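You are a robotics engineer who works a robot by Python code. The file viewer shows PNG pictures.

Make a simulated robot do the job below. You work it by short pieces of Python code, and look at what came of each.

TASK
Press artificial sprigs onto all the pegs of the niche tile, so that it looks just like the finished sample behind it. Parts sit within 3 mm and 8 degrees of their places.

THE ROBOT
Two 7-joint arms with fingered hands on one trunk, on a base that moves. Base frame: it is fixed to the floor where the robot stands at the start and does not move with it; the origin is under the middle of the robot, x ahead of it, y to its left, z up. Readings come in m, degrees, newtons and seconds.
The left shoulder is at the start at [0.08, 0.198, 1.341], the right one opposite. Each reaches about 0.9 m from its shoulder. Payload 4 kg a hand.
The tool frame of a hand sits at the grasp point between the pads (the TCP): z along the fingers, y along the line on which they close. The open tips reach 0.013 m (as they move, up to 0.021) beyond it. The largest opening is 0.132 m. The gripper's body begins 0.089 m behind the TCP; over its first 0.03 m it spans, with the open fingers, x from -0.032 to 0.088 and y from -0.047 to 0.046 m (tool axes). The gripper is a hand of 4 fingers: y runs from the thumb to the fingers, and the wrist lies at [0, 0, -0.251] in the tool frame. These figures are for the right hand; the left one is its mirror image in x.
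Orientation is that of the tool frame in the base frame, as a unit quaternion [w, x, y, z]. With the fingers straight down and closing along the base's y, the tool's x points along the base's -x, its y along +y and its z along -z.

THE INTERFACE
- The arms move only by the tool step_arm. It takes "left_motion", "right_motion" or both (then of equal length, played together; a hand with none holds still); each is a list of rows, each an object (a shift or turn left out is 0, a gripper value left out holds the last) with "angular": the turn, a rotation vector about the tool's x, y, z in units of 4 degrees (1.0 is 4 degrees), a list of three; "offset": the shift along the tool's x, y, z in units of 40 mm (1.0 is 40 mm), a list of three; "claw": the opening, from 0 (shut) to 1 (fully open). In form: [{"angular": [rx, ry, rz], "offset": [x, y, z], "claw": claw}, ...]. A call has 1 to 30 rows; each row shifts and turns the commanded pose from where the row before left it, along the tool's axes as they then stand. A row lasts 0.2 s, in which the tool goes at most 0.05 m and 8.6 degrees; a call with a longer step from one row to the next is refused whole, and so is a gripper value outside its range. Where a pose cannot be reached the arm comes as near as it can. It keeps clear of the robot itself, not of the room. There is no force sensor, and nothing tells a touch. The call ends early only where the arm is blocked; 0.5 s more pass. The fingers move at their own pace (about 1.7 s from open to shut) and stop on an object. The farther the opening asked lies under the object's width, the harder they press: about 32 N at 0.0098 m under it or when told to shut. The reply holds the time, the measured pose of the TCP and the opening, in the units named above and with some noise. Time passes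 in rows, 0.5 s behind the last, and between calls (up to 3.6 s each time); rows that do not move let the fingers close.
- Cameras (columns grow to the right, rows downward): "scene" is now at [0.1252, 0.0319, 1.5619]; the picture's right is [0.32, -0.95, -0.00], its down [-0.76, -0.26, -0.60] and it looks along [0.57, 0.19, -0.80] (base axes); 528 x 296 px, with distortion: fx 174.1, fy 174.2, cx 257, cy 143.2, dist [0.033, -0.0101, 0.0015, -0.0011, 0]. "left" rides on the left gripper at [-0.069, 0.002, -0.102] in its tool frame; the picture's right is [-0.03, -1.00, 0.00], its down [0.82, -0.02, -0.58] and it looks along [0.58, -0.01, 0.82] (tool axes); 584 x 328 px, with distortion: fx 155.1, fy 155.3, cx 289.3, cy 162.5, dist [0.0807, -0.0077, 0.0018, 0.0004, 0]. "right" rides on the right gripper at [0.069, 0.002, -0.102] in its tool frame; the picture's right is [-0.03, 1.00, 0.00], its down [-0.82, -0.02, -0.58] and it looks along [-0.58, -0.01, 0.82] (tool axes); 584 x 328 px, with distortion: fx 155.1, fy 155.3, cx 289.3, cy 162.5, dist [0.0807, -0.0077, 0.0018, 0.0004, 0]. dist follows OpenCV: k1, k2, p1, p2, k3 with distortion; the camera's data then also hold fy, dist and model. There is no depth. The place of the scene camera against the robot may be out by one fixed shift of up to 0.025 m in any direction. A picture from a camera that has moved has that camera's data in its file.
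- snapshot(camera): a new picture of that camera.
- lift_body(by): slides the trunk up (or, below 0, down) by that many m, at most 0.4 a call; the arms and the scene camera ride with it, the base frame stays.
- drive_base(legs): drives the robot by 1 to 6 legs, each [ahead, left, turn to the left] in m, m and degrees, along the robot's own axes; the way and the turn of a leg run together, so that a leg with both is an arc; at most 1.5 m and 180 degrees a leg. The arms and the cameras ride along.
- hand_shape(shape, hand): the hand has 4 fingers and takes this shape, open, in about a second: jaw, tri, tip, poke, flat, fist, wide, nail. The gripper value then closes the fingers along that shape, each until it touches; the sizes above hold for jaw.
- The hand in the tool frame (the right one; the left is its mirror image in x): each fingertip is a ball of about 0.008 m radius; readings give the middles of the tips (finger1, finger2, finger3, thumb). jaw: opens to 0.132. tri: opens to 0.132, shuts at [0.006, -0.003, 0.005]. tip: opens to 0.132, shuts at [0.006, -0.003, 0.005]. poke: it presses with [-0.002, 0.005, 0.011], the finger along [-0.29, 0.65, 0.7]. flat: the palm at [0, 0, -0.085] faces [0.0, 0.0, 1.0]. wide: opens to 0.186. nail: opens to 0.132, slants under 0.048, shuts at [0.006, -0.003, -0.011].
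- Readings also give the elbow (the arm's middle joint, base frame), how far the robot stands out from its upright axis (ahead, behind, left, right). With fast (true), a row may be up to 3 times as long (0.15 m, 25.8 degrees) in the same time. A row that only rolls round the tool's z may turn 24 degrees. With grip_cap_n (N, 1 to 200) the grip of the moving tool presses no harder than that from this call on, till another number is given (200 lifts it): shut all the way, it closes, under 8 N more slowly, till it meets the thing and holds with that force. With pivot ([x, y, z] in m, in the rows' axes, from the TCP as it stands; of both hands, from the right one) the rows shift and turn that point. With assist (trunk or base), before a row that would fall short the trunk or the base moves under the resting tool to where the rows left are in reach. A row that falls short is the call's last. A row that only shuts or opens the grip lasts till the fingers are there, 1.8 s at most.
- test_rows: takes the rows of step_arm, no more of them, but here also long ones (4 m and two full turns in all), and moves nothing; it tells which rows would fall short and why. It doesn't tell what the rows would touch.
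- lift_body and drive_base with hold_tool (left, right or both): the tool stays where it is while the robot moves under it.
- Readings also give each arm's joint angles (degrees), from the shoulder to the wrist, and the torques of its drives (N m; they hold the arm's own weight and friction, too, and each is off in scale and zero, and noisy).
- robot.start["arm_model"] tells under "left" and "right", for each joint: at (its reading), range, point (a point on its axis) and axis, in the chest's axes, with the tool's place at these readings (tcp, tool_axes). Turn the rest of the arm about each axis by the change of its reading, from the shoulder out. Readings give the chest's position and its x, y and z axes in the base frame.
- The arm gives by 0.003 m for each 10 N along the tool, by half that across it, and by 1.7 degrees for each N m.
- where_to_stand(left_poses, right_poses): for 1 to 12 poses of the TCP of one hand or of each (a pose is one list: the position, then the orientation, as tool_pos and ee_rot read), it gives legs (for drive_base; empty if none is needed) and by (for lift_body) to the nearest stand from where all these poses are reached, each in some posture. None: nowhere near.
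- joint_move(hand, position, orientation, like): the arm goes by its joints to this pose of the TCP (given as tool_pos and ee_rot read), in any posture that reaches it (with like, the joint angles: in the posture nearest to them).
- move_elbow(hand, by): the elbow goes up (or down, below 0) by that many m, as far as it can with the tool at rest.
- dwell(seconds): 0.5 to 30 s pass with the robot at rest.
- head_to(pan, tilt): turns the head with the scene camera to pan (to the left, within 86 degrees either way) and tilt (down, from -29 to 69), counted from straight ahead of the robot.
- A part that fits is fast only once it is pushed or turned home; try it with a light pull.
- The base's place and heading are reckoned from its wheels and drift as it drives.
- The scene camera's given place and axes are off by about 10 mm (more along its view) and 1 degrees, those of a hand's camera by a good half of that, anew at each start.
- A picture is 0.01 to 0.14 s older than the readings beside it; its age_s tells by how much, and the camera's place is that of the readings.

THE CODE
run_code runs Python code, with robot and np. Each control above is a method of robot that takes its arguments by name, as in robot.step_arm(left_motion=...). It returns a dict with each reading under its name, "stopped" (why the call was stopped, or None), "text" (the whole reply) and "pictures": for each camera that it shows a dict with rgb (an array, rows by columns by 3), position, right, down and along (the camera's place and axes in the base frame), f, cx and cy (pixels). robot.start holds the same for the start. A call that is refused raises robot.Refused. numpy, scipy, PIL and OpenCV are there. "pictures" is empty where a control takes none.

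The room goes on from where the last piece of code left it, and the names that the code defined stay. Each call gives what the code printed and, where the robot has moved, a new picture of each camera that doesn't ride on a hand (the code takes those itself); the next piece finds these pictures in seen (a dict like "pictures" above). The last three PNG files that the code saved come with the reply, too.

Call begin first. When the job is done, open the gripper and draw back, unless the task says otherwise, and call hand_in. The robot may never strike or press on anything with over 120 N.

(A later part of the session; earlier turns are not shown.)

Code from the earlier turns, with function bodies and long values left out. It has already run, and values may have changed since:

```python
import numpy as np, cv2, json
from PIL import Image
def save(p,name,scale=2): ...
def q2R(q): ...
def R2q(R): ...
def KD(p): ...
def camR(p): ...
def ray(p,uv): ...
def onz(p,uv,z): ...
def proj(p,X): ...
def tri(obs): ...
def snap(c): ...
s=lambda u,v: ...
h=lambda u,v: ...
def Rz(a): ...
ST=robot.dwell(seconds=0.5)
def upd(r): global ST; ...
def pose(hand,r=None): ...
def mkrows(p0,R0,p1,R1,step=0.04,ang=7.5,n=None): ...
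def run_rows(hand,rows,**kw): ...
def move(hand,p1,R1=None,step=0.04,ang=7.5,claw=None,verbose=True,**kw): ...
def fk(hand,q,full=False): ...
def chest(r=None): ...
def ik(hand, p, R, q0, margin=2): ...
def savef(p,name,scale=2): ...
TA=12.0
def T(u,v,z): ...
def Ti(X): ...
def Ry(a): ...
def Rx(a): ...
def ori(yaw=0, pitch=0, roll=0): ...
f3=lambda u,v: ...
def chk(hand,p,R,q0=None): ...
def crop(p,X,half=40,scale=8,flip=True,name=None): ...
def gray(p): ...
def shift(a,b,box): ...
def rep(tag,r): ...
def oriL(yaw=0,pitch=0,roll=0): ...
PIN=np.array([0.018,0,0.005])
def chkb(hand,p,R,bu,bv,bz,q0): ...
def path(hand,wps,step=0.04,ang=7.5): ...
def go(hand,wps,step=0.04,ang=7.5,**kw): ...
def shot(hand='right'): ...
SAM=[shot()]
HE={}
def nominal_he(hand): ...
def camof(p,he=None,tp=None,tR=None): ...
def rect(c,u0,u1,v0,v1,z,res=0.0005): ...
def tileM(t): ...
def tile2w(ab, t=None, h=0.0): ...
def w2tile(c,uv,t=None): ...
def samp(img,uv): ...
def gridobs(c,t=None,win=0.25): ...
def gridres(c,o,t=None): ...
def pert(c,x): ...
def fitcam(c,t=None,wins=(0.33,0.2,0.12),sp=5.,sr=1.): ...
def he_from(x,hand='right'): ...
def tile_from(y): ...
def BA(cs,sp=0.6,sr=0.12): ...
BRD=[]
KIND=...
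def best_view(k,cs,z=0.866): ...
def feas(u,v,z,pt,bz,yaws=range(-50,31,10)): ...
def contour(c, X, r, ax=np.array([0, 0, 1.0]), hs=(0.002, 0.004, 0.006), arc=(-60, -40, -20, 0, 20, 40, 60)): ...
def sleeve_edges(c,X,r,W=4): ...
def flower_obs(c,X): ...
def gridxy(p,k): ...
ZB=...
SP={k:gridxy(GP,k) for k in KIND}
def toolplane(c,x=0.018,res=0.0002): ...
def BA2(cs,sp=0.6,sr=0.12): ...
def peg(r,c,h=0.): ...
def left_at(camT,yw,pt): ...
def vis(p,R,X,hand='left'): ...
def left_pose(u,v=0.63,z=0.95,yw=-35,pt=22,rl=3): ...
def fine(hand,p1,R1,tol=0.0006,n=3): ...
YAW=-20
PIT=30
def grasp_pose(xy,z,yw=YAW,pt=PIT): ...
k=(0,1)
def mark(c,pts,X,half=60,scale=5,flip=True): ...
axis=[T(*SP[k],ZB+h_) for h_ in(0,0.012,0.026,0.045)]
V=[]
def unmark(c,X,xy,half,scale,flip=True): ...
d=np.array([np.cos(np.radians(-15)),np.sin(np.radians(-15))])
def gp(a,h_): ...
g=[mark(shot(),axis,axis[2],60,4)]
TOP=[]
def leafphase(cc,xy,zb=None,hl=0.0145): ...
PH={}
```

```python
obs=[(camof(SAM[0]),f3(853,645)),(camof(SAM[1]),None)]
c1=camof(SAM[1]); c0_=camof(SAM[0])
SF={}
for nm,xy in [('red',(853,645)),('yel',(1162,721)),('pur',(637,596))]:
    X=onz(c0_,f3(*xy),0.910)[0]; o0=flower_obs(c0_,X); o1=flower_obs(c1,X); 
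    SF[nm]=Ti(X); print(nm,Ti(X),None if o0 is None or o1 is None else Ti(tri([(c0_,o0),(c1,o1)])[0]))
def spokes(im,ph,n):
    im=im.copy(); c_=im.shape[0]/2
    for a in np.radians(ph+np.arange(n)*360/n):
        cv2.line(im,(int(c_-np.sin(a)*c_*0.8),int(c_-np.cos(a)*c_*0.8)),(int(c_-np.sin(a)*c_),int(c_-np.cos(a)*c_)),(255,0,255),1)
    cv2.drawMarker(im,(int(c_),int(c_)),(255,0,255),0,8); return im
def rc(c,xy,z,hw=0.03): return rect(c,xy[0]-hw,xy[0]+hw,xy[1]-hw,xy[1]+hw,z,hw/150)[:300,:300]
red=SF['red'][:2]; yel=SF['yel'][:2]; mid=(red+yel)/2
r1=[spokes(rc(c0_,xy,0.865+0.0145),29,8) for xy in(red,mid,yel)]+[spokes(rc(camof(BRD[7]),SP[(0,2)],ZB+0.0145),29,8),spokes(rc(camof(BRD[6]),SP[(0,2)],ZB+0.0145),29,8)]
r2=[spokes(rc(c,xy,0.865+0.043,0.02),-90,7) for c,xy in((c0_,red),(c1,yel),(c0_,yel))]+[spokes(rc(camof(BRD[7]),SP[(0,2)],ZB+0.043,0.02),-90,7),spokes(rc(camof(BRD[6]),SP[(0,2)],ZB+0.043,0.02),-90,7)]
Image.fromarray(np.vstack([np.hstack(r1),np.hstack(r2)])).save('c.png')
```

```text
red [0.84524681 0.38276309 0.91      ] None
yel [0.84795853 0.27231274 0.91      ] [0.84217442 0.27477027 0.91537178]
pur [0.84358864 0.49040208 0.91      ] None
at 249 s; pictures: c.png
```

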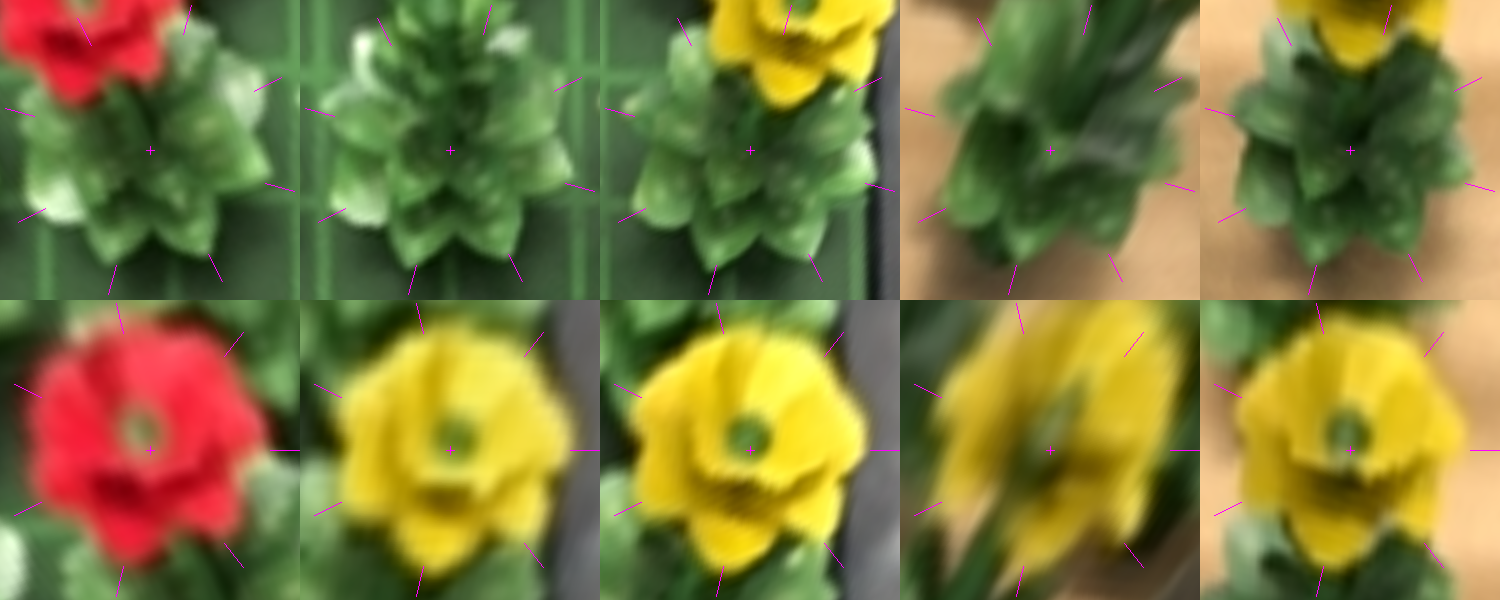

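```python
print([ (kk,np.round(leafphase(camof(TOP[0]),SP[kk])[3],1)) for kk in [(0,1),(1,1),(1,0)]], np.round(leafphase(camof(TOP[1]),SP[(1,1)])[3],1))
HG=0.035
k=(0,1); off=leafphase(camof(TOP[0]),SP[k])[3][1:]/1000
axis=[T(*SP[k],ZB+h_) for h_ in(0,0.012,0.026,0.045)]
p,R=grasp_pose(SP[k]+np.clip(off,-0.001,0.001),ZB+HG,-33)
go('right',[(T(0.62,-0.2,0.97),ori(-25,20)),(p+[0,0,0.06],R)])
upd(robot.step_arm(right_motion=[{'claw':0.28}],grip_cap_n=200))
fine('right',p+[0,0,0.06],R,tol=0.001)
go('right',[(p,R)],step=0.012); print(fine('right',p,R))
g=[mark(shot(),axis,axis[2],50,4)]
for cl in [0.15,0.11,0.085]:
    upd(robot.step_arm(right_motion=[{'claw':cl},{},{}])); print(cl,ST['right_gripper_width'],ST['right_fingertips'])
    g.append(mark(shot(),axis,axis[2],50,4))
Image.fromarray(np.hstack(g)).save('c.png')
```

```text
[((0, 1), array([23. , -0. , -0.1])), ((1, 1), array([23. ,  0.6, -0.7])), ((1, 0), array([23.7,  1.7,  0.8]))] [23.   1.9 -1.2]
right at [ 0.6247 -0.0402  0.9643] err mm [ 2.3  3.8 -2.1] deg [-0.17 -0.3  -0.4 ] []
[-1.8 -1.  -0.4]
0.15 0.0185 [[0.0179, 0.0171, 0.0051], [-0.0184, 0.0107, 0.0034], [-0.018, -0.011, 0.0027], [0.0197, -0.0166, 0.0048]]
0.11 0.0149 [[0.0179, 0.0171, 0.0051], [-0.0187, 0.0081, 0.0029], [-0.0175, -0.0084, 0.0035], [0.0197, -0.0166, 0.0048]]
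0.085 0.0158 [[0.0179, 0.0171, 0.0051], [-0.0184, 0.0064, 0.0022], [-0.0178, -0.0065, 0.0027], [0.0188, -0.0151, 0.0053]]
at 261 s; pictures: scene, c.png
```

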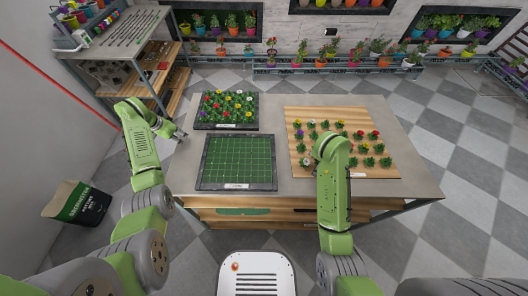

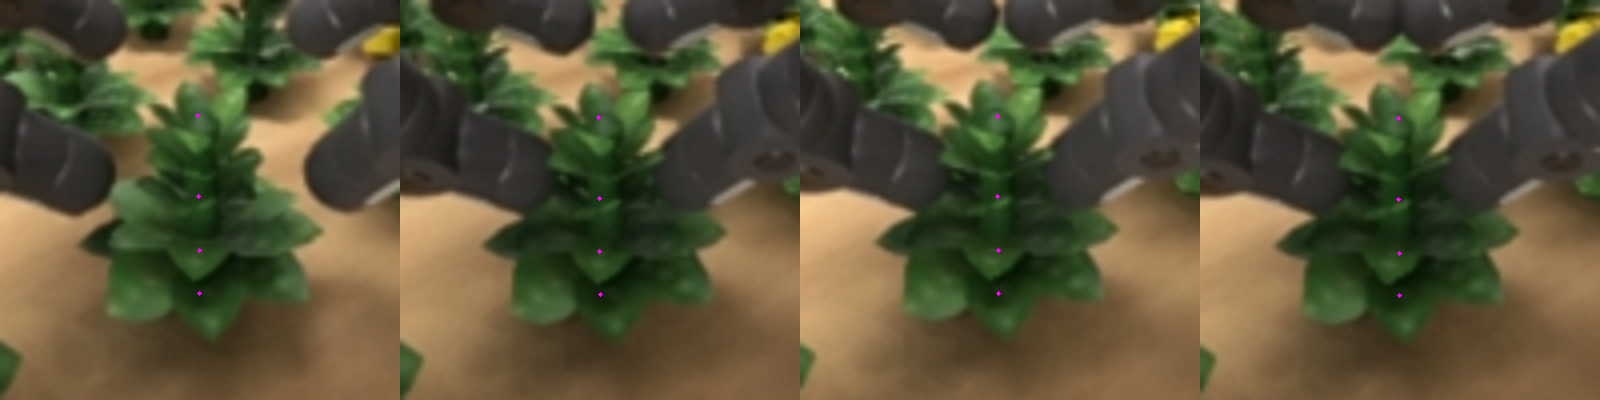

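```python
p,R=pose('right'); go('right',[(p+[0,0,0.02],R)],step=0.005); H1=shot(); print(ST['right_fingertips'])
go('right',[(p+[0,0,0.08],R)],step=0.02)
def place_pose(r,c,hb,yw=YAW,pt=PIT,hg=None):
    R=ori(yw,pt); return peg(r,c,hb+(hg or HG))-R@PIN,R
p,R=place_pose(3,4,0.065); go('right',[(p,R)])
p,R=place_pose(3,4,0.018); go('right',[(p,R)],step=0.015); print(fine('right',p,R))
ST=robot.dwell(seconds=0.5)
H2=shot(); L3=shot('left'); print(ST['right_fingertips'],ST['right_joint angles'])
ax2=[peg(3,4,h_) for h_ in(0,0.01,0.018,0.03,0.063)]
Image.fromarray(np.hstack([mark(H1,axis,axis[2],60,4),mark(H2,ax2,ax2[3],60,4),mark(L3,ax2,ax2[3],40,6)])).save('c.png'); savef(L3,'left.png',2)
```

```text
[[0.0179, 0.0171, 0.0051], [-0.018, 0.008, 0.0024], [-0.0182, -0.0079, 0.002], [0.0188, -0.0151, 0.0053]]
[ 0.   0.8 -0.3]
[[0.0185, 0.0176, 0.0068], [-0.0183, 0.0081, 0.0033], [-0.0184, -0.0085, 0.0035], [0.0188, -0.0151, 0.0053]] [-26.9, 14.4, 26.1, 77.7, 118.3, 118.1, 91.1]
at 269 s; pictures: scene, c.png, left.png
```

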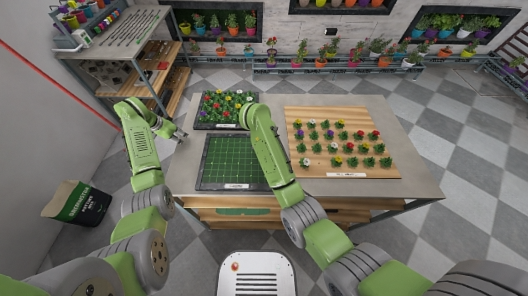

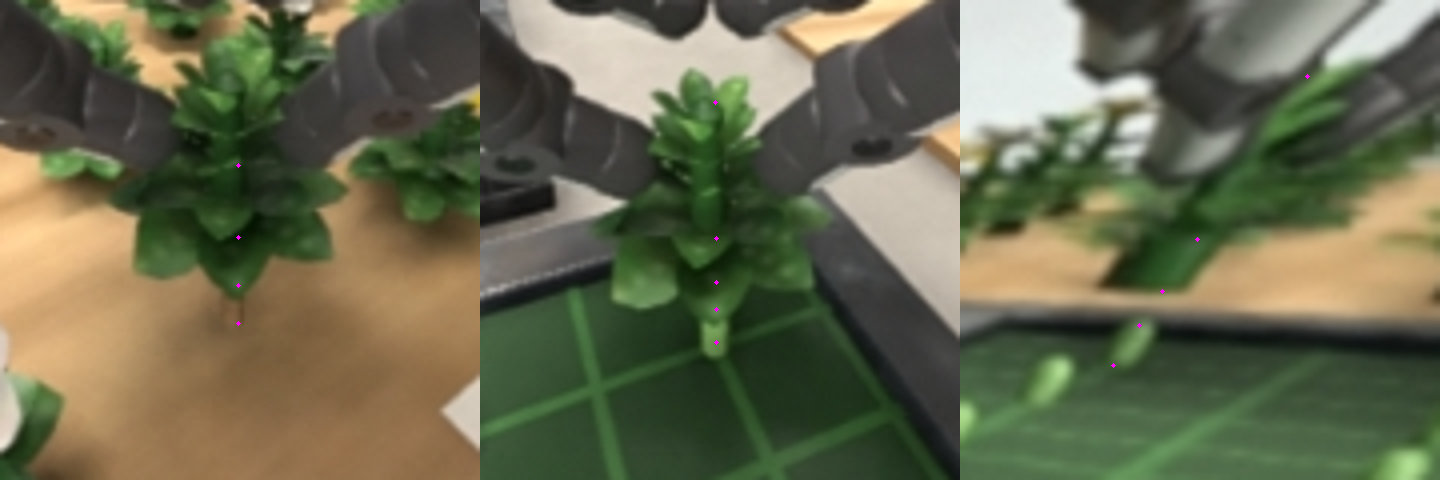

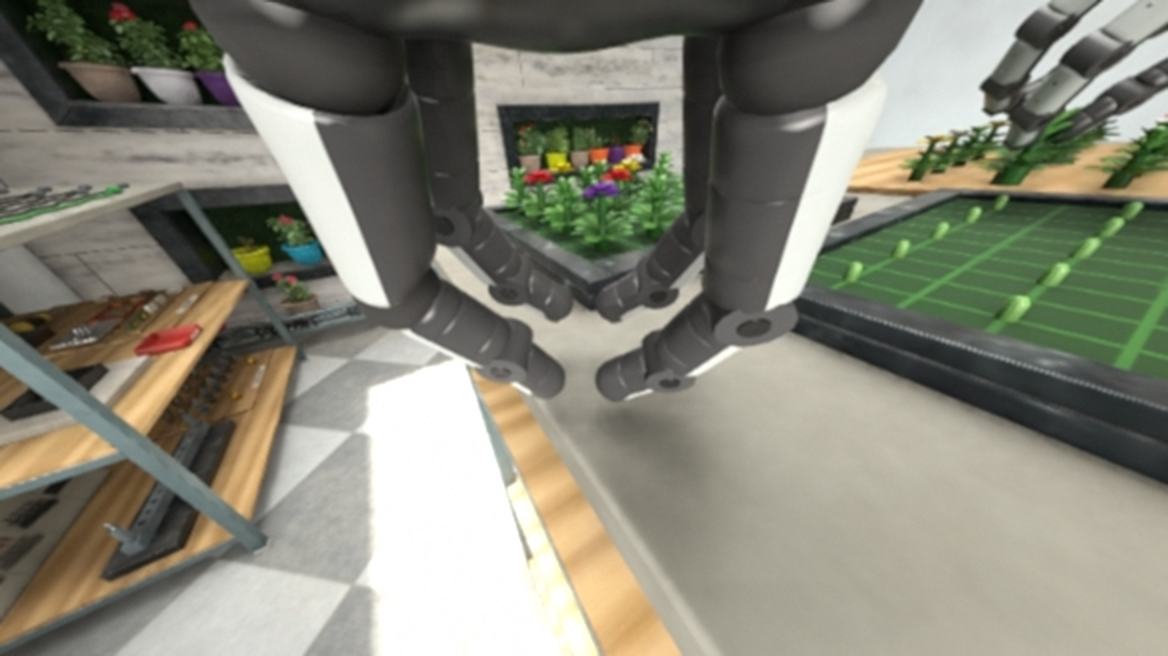

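```python
def vplane(cc,X0,w=0.03,h0=-0.008,h1=0.072,res=0.00015):
    d=np.array(X0)-cc['position']; d[2]=0; d/=np.linalg.norm(d); rt=np.array([d[1],-d[0],0])
    xs=np.arange(-w,w+res/2,res); hs=np.arange(h1,h0,-res); H,Xs=np.meshgrid(hs,xs,indexing='ij')
    P=X0+Xs.reshape(-1,1)*rt+H.reshape(-1,1)*np.array([0,0,1.]); uv=proj(cc,P)
    im=cv2.remap(cc['rgb'],uv[:,0].reshape(H.shape).astype(np.float32),uv[:,1].reshape(H.shape).astype(np.float32),cv2.INTER_CUBIC)
    return im,xs,hs,rt
def vshow(cc,X0,gam=0.7,**kw):
    im,xs,hs,rt=vplane(cc,X0,**kw); im=(255*(im/255.)**gam).astype(np.uint8); c_=len(xs)//2
    for i in range(0,len(hs),12): im[i:i+3,c_]=(255,0,255)
    for h_ in np.arange(0,hs[0],0.01):
        i=np.argmin(abs(hs-h_)); im[i,:10]=(255,255,0); im[i,c_-4:c_+5]=(255,0,255)
    for x_ in np.arange(-0.01,0.0101,0.005):
        j=np.argmin(abs(xs-x_)); im[-10:,j]=(255,255,0)
    return im
f=fitcam(camof(H2),wins=(0.15,0.1),sp=1,sr=0.2); print(np.round(f[1],2),len(f[2])); RC=f[0]
f=fitcam(camof(L3),wins=(0.2,0.12),sp=1,sr=0.2); print(None if f is None else (np.round(f[1],2),len(f[2])))
Image.fromarray(np.hstack([vshow(RC,peg(3,4)),vshow(camof(L3),peg(3,4)),vshow(camof(H1),T(*SP[k],ZB))])).save('c.png')
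```

```text
[ 0.41 -0.04  0.3  -0.04 -0.03 -0.04] 37
(array([-0.26,  0.04, -0.19,  0.04,  0.11,  0.08]), 48)
at 269 s; pictures: c.png
```

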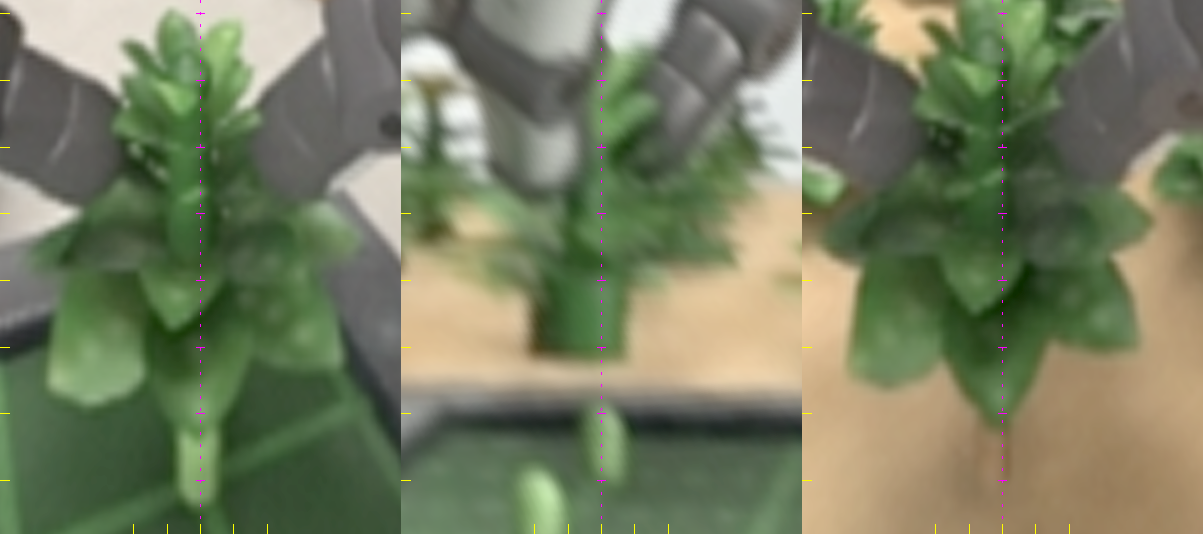

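```python
INS=[]
p,R=place_pose(3,4,0.04); go('right',[(p,R)])
for yw in [-20,45]:
    p,R=place_pose(2,0,0.04,yw); go('right',[(p,R)]); print(fine('right',p,R,tol=0.001),ST['right_joint angles']); upd(robot.dwell(seconds=0.5))
    INS.append((shot(),shot('left')))
Image.fromarray(np.hstack([vshow(camof(l),peg(2,0,0.04),h0=-0.012,h1=0.06) for r_,l in INS]+[vshow(camof(r_),peg(2,0,0.04),h0=-0.012,h1=0.06) for r_,l in INS])).save('c.png')
```

```text
[-1.2  0.8 -0.2] [-49.9, 37.6, 16.4, 56.0, 110.7, 121.0, 111.8]
[-0.6  1.5 -0.3] [-39.0, 21.9, 24.2, 72.4, 148.7, 106.9, 51.1]
at 280 s; pictures: scene, c.png
```

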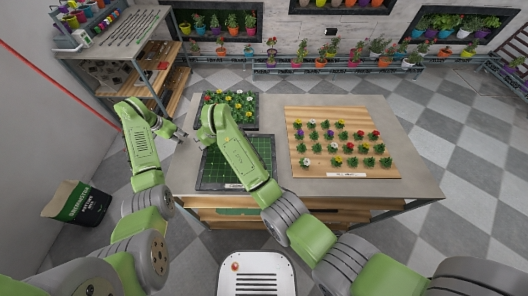

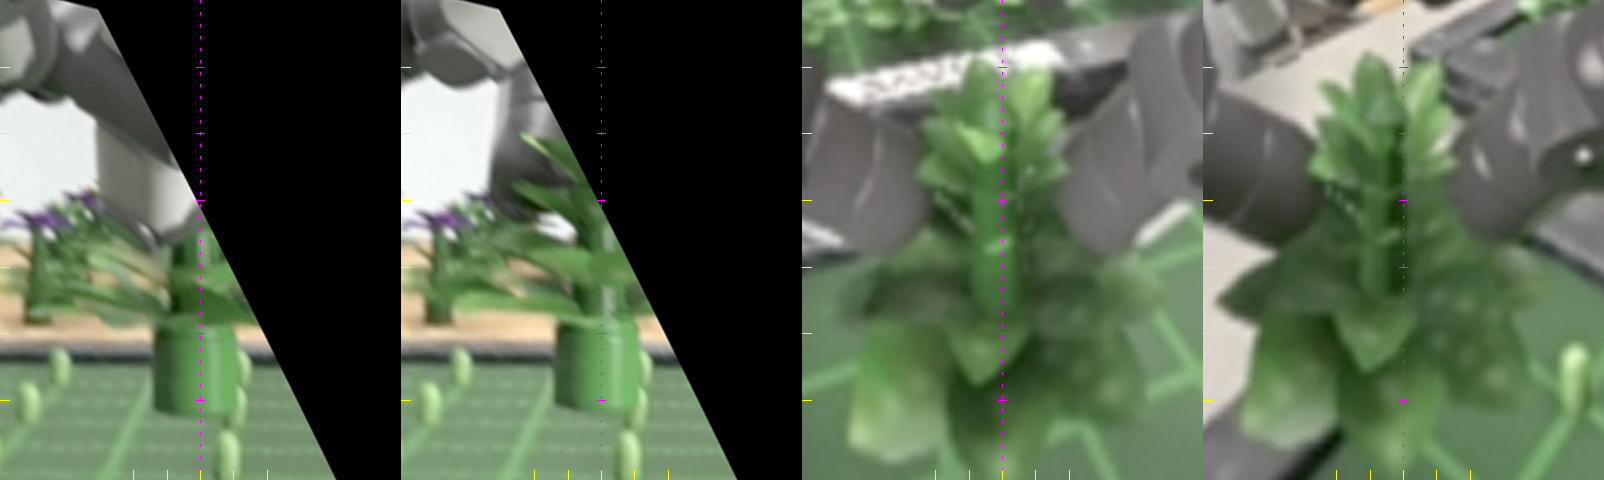

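```python
def fwd(yw=YAW): return Rz(TA+yw)@np.array([1.,0,0])
def lft(yw=YAW): return Rz(TA+yw)@np.array([0,1.,0])
corr=-0.0028*fwd()-0.0005*lft()
p,R=place_pose(3,4,0.04); go('right',[(p+corr,R)])
p,R=place_pose(3,4,0.0135); go('right',[(p+corr,R)],step=0.012); print(fine('right',p+corr,R))
def look(r,c,name='c.png',h1=0.062):
    upd(robot.dwell(seconds=0.5)); a=shot(); l=shot('left')
    f=fitcam(camof(a),wins=(0.12,),sp=1,sr=0.2); ca=camof(a) if f is None else f[0]
    f=fitcam(camof(l),wins=(0.12,),sp=1,sr=0.2); cl=camof(l) if f is None else f[0]
    im=np.hstack([vshow(ca,peg(r,c),w=0.027,h1=h1),vshow(cl,peg(r,c),w=0.027,h1=h1)])
    if name: Image.fromarray(im).save(name)
    return im,ca,cl
im,ca,cl=look(3,4)
```

```text
[-1.2 -1.4 -0.8]
at 286 s; pictures: scene, c.png
```

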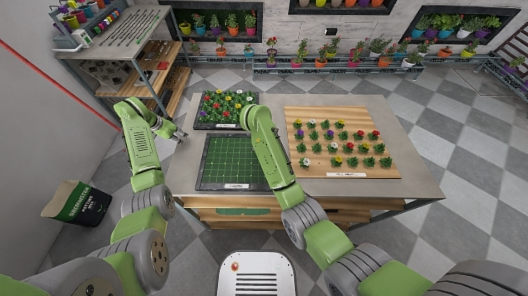

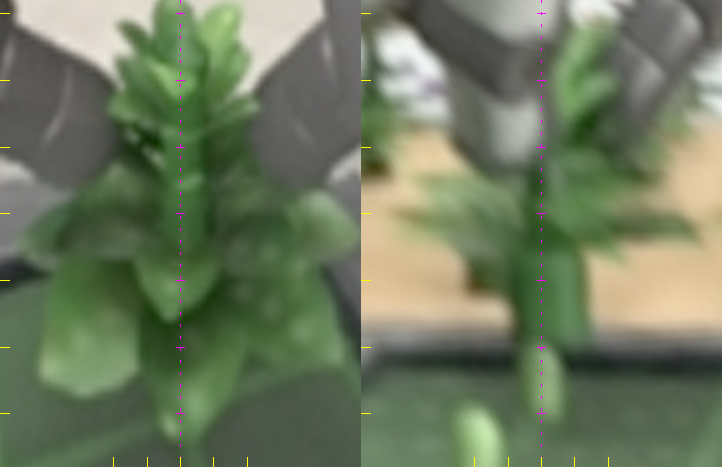

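```python
def nudge(d,hand='right',n=1,**kw):
    p,R=pose(hand); return run_rows(hand,mkrows(p,R,p+np.array(d),R,n=n),**kw)
def pinpos(c=None):
    p,R=pose('right'); return p+R@PIN
def camtool(ca,hand='right'):
    t,Rm=HE[hand]; R=camR(ca)@Rm.T; return ca['position']-R@t,R
def st(tag,ca=None):
    s_=' vis '+str(np.round(Ti(camtool(ca)[0]+camtool(ca)[1]@PIN-peg(*CUR))*1000,1)) if ca is not None else ''
    print(tag,np.round(Ti(pinpos()-peg(*CUR))*1000,1),s_,np.round(np.array(ST['right_fingertips'])[[0,3]]*1000,1).tolist(),ST['right_joint torques'])
CUR=(3,4); st('hover',ca)
nudge(T(0.0014,0.0003,0)); im1,ca,cl=look(3,4,None); st('n',ca)
Image.fromarray(im1).save('c.png')
```

```text
hover [-4.1 -0.7 47.8]  vis [-3.  -0.9 47.3] [[17.7, 18.1, 6.5], [18.8, -14.3, 5.4]] [0.01, 13.69, 12.1, 5.72, -0.44, -0.5, -0.04]
n [-2.7  0.4 46.7]  vis [-1.9  0.1 47.6] [[18.8, 16.8, 5.4], [18.8, -14.3, 5.4]] [-0.12, 13.98, 11.85, 5.97, -0.41, -0.52, -0.1]
at 287 s; pictures: scene, c.png
```

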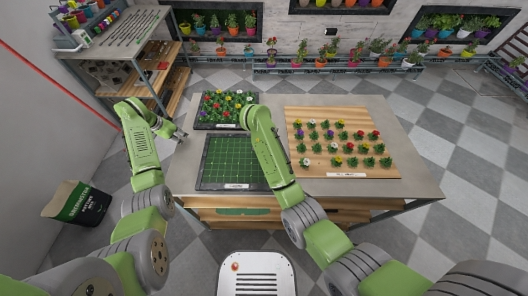

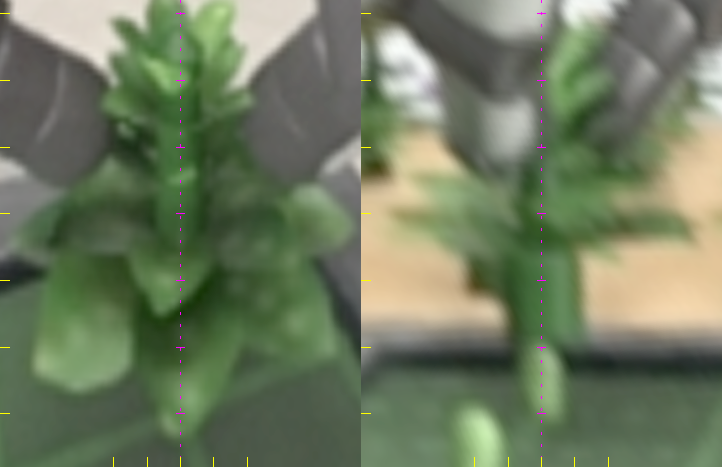

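```python
g=[]
for i in range(4):
    nudge([0,0,-0.003],n=2); im,ca,cl=look(3,4,None); st(str(i),ca); g.append(im)
Image.fromarray(np.vstack([np.hstack(g[:2]),np.hstack(g[2:])])).save('c.png')
```

```text
0 [-1.3  0.5 44. ]  vis [-1.8  0.  44.4] [[18.2, 17.3, 5.1], [18.8, -14.3, 5.4]] [-0.46, 13.46, 11.87, 6.18, -0.4, -0.47, -0.04]
1 [-2.8  0.1 41.2]  vis [-1.6 -0.  41.3] [[17.8, 16.6, 5.3], [18.8, -14.3, 5.4]] [0.03, 13.88, 11.86, 6.12, -0.46, -0.46, -0.04]
2 [-2.8  0.7 38.8]  vis [-1.5 -0.  38.2] [[17.2, 17.2, 4.6], [18.8, -14.3, 5.4]] [-0.07, 13.58, 11.65, 6.18, -0.4, -0.47, -0.07]
3 [-2.3  0.4 36. ]  vis [-1.4  0.2 35.5] [[17.2, 17.2, 4.6], [18.8, -14.3, 5.4]] [0.3, 11.72, 10.11, 4.98, -0.18, -0.29, 0.0]
at 293 s; pictures: scene, c.png
```

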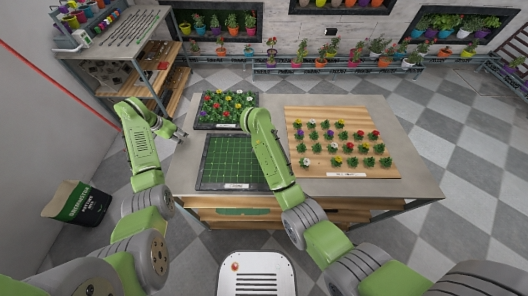

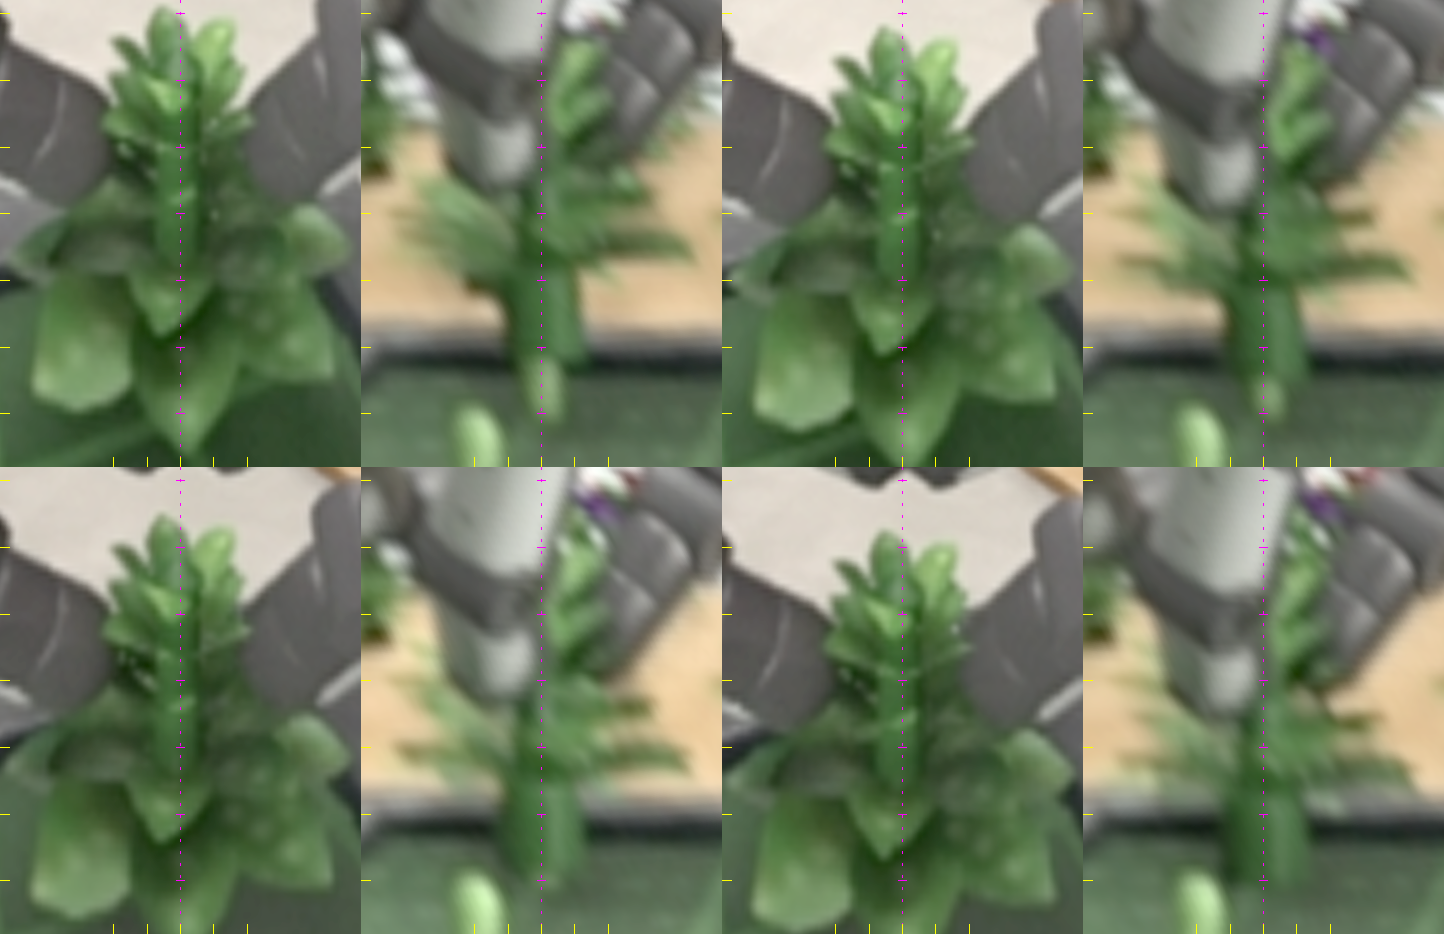

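```python
def jac(hand='right',r=None):
    r=r or ST; q=np.array(r[hand+'_joint angles']); c,C=chest(r); J=np.zeros((3,7))
    for i in range(7):
        d=np.zeros(7);d[i]=0.05; p1,R1=fk(hand,q+d);p0,R0=fk(hand,q-d); J[:,i]=C@((p1+R1@PIN)-(p0+R0@PIN))/np.radians(0.1)
    return J
SIG=np.array([0.25,0.22,0.2,0.2,0.05,0.04,0.04])
def force(tau0,r=None):
    r=r or ST; J=jac('right',r); dt=np.array(r['right_joint torques'])-tau0
    return Ti(np.linalg.lstsq(J.T/SIG[:,None],-dt/SIG,rcond=None)[0])   # force on the hand
tau0=np.mean([[-0.12,13.98,11.85,5.97,-0.41,-0.52,-0.1],[-0.46,13.46,11.87,6.18,-0.4,-0.47,-0.04],[0.03,13.88,11.86,6.12,-0.46,-0.46,-0.04]],0)
print(np.round(force(tau0),1))
g=[]
for i in range(6):
    nudge([0,0,-0.001]); im,ca,cl=look(3,4,None); F=force(tau0); st(str(i)+str(np.round(F,1)),ca); g.append(im)
    if F[2]>18: break
Image.fromarray(np.hstack([g[0],g[-1]])).save('c.png')
```

```text
[-1.1 -0.   4.1]
0[-0.4 -0.1  4.8] [-2.2  0.5 35.9]  vis [-1.4  0.2 35.5] [[17.2, 17.2, 4.6], [18.8, -14.3, 5.4]] [-0.39, 11.39, 9.47, 4.47, -0.09, -0.1, -0.07]
1[-0.8 -0.6  6.2] [-2.2  0.5 35.8]  vis [-1.3  0.3 35.4] [[17.2, 17.2, 4.6], [18.8, -14.3, 5.4]] [-0.24, 10.99, 8.79, 3.95, 0.11, 0.02, -0.1]
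2[-1.1 -1.   7.6] [-2.2  0.6 35.8]  vis [-1.3  0.4 35.4] [[17.2, 17.2, 4.6], [18.8, -14.3, 5.4]] [-0.61, 10.29, 8.37, 3.45, 0.27, 0.1, -0.14]
3[-1.3 -1.2  9.7] [-2.1  0.6 35.7]  vis [-1.2  0.4 35.3] [[17.2, 17.2, 4.6], [18.8, -14.3, 5.4]] [-0.65, 9.22, 7.53, 2.57, 0.45, 0.28, -0.12]
4[-2.1 -1.8 11.7] [-2.1  0.6 35.7]  vis [-1.2  0.5 35.2] [[17.2, 17.2, 4.6], [18.8, -14.3, 5.4]] [-0.81, 8.71, 6.57, 1.95, 0.67, 0.38, -0.08]
5[-2.7 -2.2 13.1] [-2.   0.8 35.6]  vis [-1.1  0.6 35.1] [[17.2, 17.2, 4.6], [18.3, -15.0, 5.0]] [-0.54, 8.17, 6.01, 1.88, 0.84, 0.42, -0.02]
at 299 s; pictures: scene, c.png
```

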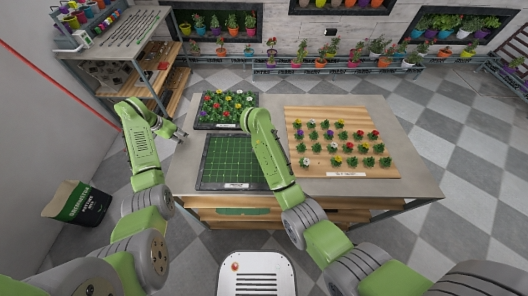

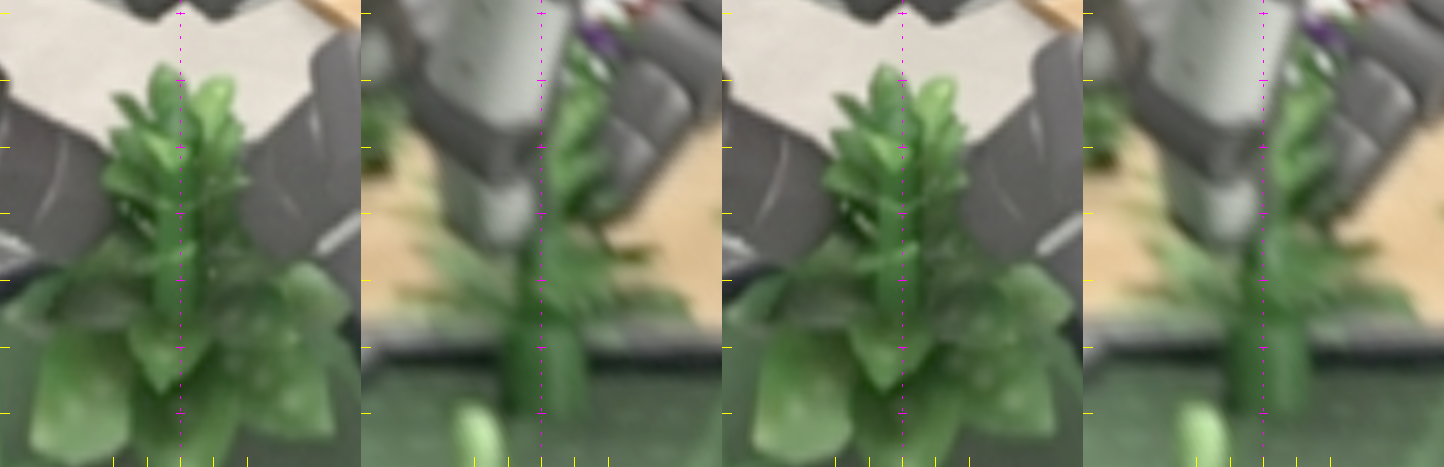

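```python
nudge([0,0,0.006],n=3); im,ca,cl=look(3,4,None); F=force(tau0); st('u'+str(np.round(F,1)),ca)
g=[]
for i in range(6):
    nudge([0,0,0.001]); im,ca,cl=look(3,4,None); F=force(tau0); st(str(i)+str(np.round(F,1)),ca); g.append(im)
    if F[2]<-3 or (pinpos()-peg(3,4))[2]>0.038: break
Image.fromarray(np.hstack([g[0],g[-1]])).save('c.png')
```

```text
u[-0.9 -1.   3.6] [-2.   0.5 35.8]  vis [-1.2  0.4 35.4] [[17.2, 17.2, 4.6], [18.9, -14.6, 4.8]] [-0.71, 12.31, 10.36, 4.95, 0.0, -0.25, -0.07]
0[-1.6 -1.1  3.5] [-2.4  0.3 36.1]  vis [-1.4  0.  35.7] [[17.2, 17.2, 4.6], [18.9, -14.6, 4.8]] [-0.5, 13.02, 10.37, 4.92, -0.07, -0.36, -0.02]
1[ 0.2 -0.1 -0.1] [-2.4  0.2 36.4]  vis [-1.5  0.  35.9] [[17.4, 16.6, 5.5], [18.9, -14.6, 4.8]] [-0.27, 13.85, 11.82, 6.19, -0.4, -0.46, -0.07]
2[-0.7  0.1 -3.1] [-1.9  0.5 37.1]  vis [-1.3 -0.2 36.4] [[18.5, 16.3, 5.6], [18.9, -14.6, 4.8]] [-0.17, 15.68, 13.35, 7.5, -0.75, -0.93, -0.06]
at 303 s; pictures: scene, c.png
```

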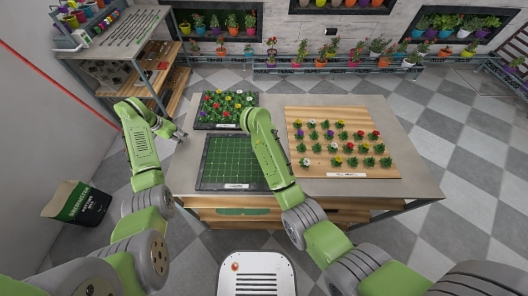

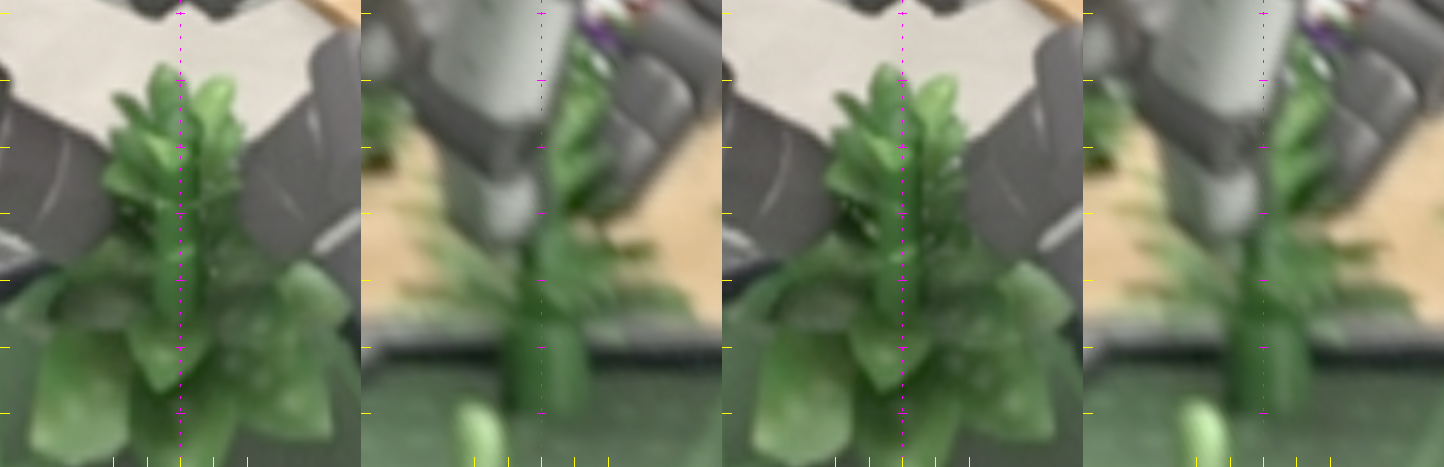

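```python
nudge([0,0,-0.007],n=3); print(np.round(force(tau0),1))
nudge([0,0,0.005],n=2); print(np.round(force(tau0),1))
upd(robot.step_arm(right_motion=[{'claw':0.22}])); im1,ca,cl=look(3,4,None); st('open',ca)
nudge([0,0,0.03],n=3); im2,ca,cl=look(3,4,None)
Image.fromarray(np.hstack([im1,im2])).save('c.png')
nudge([0,0,0.04],n=2)
DONE={(3,4):(0,1)}
```

```text
[ 0.4 -0.6  7.1]
[ 2.2 -0.1  2. ]
open [-2.9  1.  34.3]  vis [-2.2 -0.2 34.6] [[17.2, 22.7, 5.4], [19.0, -21.8, 5.2]] [-0.09, 13.76, 11.85, 5.73, -0.46, -0.49, -0.05]
at 310 s; pictures: scene, c.png
```

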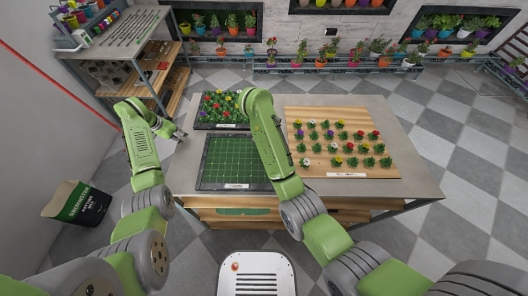

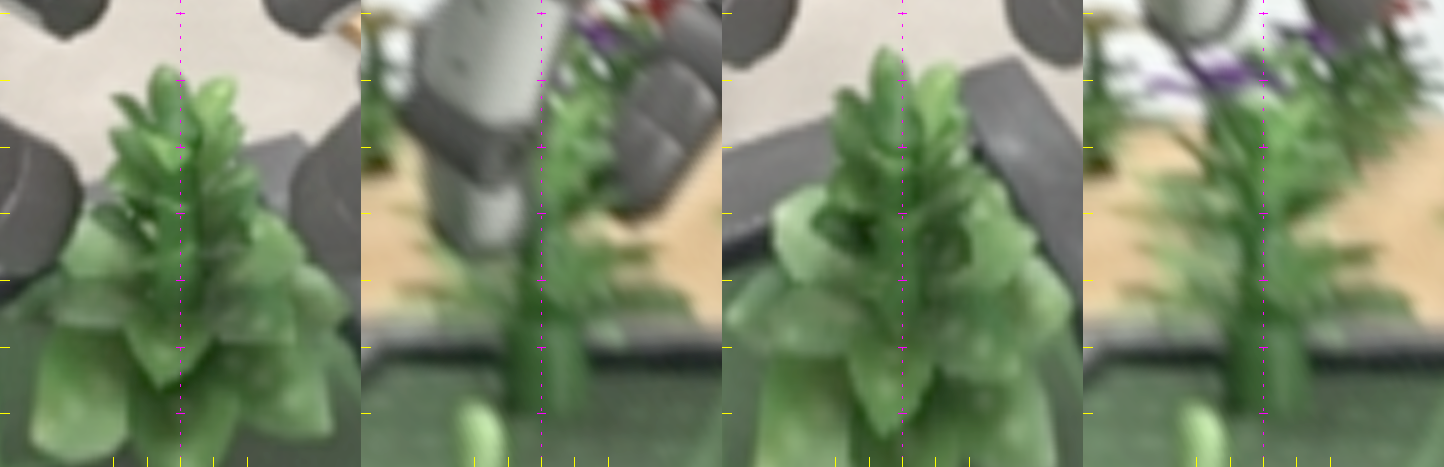

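```python
k=(0,0); axis=[T(*SP[k],ZB+h_) for h_ in(0,0.012,0.026,0.045)]
upd(robot.step_arm(right_motion=[{'claw':0.33}]))
p,R=grasp_pose(SP[k],ZB+0.044); go('right',[(p+[0,0,0.06],R)]); fine('right',p+[0,0,0.06],R,tol=0.001)
g=[]
for hh in [0.044,0.040,0.036]:
    p,R=grasp_pose(SP[k],ZB+hh); go('right',[(p,R)],step=0.012); e=fine('right',p,R,tol=0.001)
    upd(robot.step_arm(right_motion=[{'claw':0.10}],grip_cap_n=4)); upd(robot.dwell(seconds=1.5))
    tp,tR=pose('right'); F=Ti(tp+np.array(ST['right_fingertips'])@tR.T)
    rel=(F-[*SP[k],ZB])@Rz(YAW)*1000
    print(hh,e,ST['right_gripper_width'],np.round(rel[[0,3]],1).tolist(),np.round(rel[[1,2]],1).tolist())
    g.append(vshow(camof(shot()),axis[0],h1=0.062))
    half=(rel[0,1]-rel[3,1])/2
    upd(robot.step_arm(right_motion=[{'claw':0.30}]))
    if half<15: break
Image.fromarray(np.hstack(g)).save('c.png')
```

```text
0.044 [ 0.4 -0.2  0.9] 0.0118 [[0.0, 15.1, 45.0], [-0.0, -14.1, 43.8]] [[31.7, 13.8, 62.3], [32.0, -14.2, 62.4]]
at 319 s; pictures: scene, c.png
```

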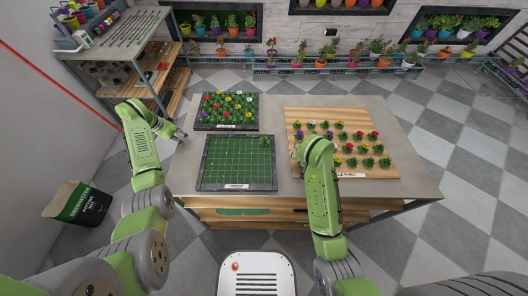

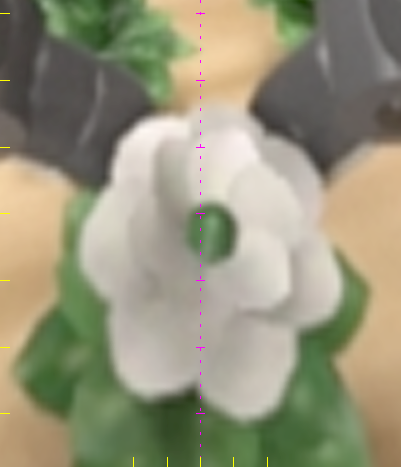

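```python
E_=shot(); print(ST['right_fingertips'])
Image.fromarray(mark(E_,axis,axis[2],90,4)).save('c.png')
```

```text
[[0.0182, 0.0277, 0.0052], [-0.0179, 0.0285, 0.0043], [-0.0178, -0.0277, 0.0046], [0.0191, -0.0278, 0.0064]]
at 319 s; pictures: c.png
```

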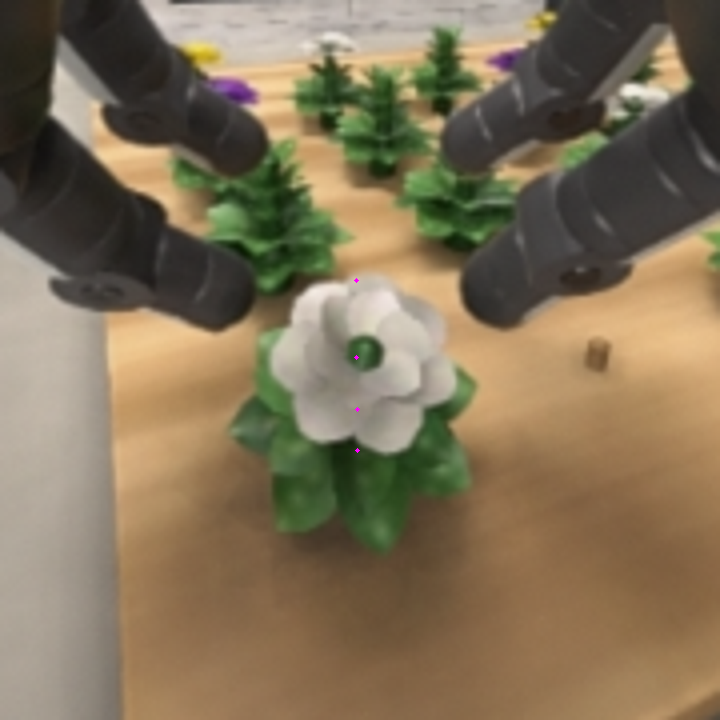

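```python
nudge([0,0,0.06],n=4)
upd(robot.step_arm(right_motion=[{'claw':0.8}]))
V=[]
for (u,v,z,yw,pt) in [(0.60,0.05,0.94,-75,25),(0.60,0.0,0.94,10,5)]:
    go('right',[(T(u,v,z),ori(yw,pt))]); V.append(shot())
Image.fromarray(np.hstack([mark(c,axis,axis[2],48,6) for c in V])).save('c.png')
X0=axis[0]-0.022*fwd()+[0,0,0.038]
obs=[(camof(c),flower_obs(camof(c),X0)) for c in [E_]+V]; obs=[o for o in obs if o[1] is not None]
X,e=tri(obs); print(len(obs),np.round(Ti(X-axis[0])*1000,1),e); FT=Ti(X-axis[0])
```

```text
2 [-19.    5.8  42.2] [array([0.2, 0.1]), array([ 0.1, -0.2])]
at 327 s; pictures: scene, c.png
```

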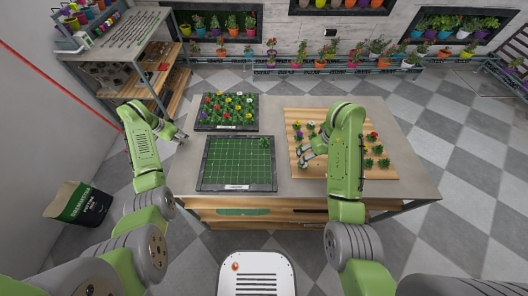

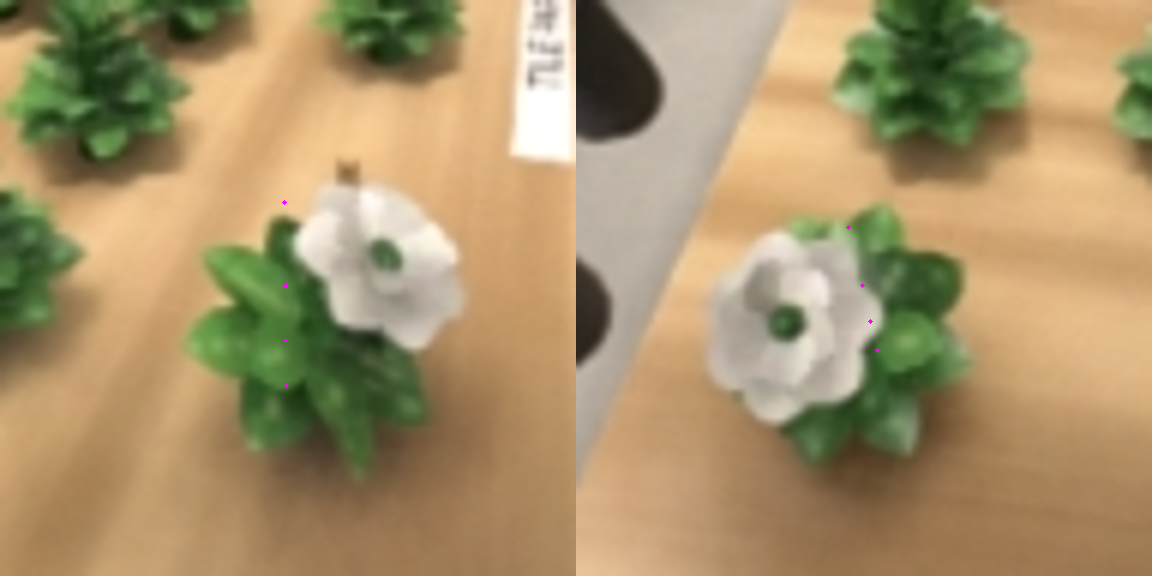

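```python
upd(robot.step_arm(right_motion=[{'claw':0.03}],grip_cap_n=7))
FAR=np.array([-0.018,0,0.005]); yw=np.degrees(np.arctan2(-FT[1],-FT[0]))
def fp(a,h_):
    R=ori(yw,0); return axis[0]+a*fwd(yw)+[0,0,h_]-R@FAR,R
go('right',[fp(-0.05,0.085)]); fine('right',*fp(-0.05,0.085),tol=0.001)
go('right',[fp(-0.05,0.035)],step=0.01)
g=[]
for a,h_ in [(-0.046,0.035),(-0.042,0.035),(-0.038,0.036),(-0.034,0.037),(-0.030,0.038),(-0.026,0.039)]:
    go('right',[fp(a,h_)],step=0.002); c=shot(); g.append(mark(c,axis,axis[2],45,4))
    tp,tR=pose('right'); print(np.round((tp+tR@FAR-axis[0])@Rz(TA+yw)*1000,1))
Image.fromarray(np.vstack([np.hstack(g[:3]),np.hstack(g[3:])])).save('c.png')
```

```text
[-47.    1.1  37.2]
[-43.1  -0.   33.8]
[-36.9   0.9  35.3]
[-32.9  -1.   37.5]
[-30.8  -0.5  39.9]
[-25.5   0.9  38.5]
at 341 s; pictures: scene, c.png
```

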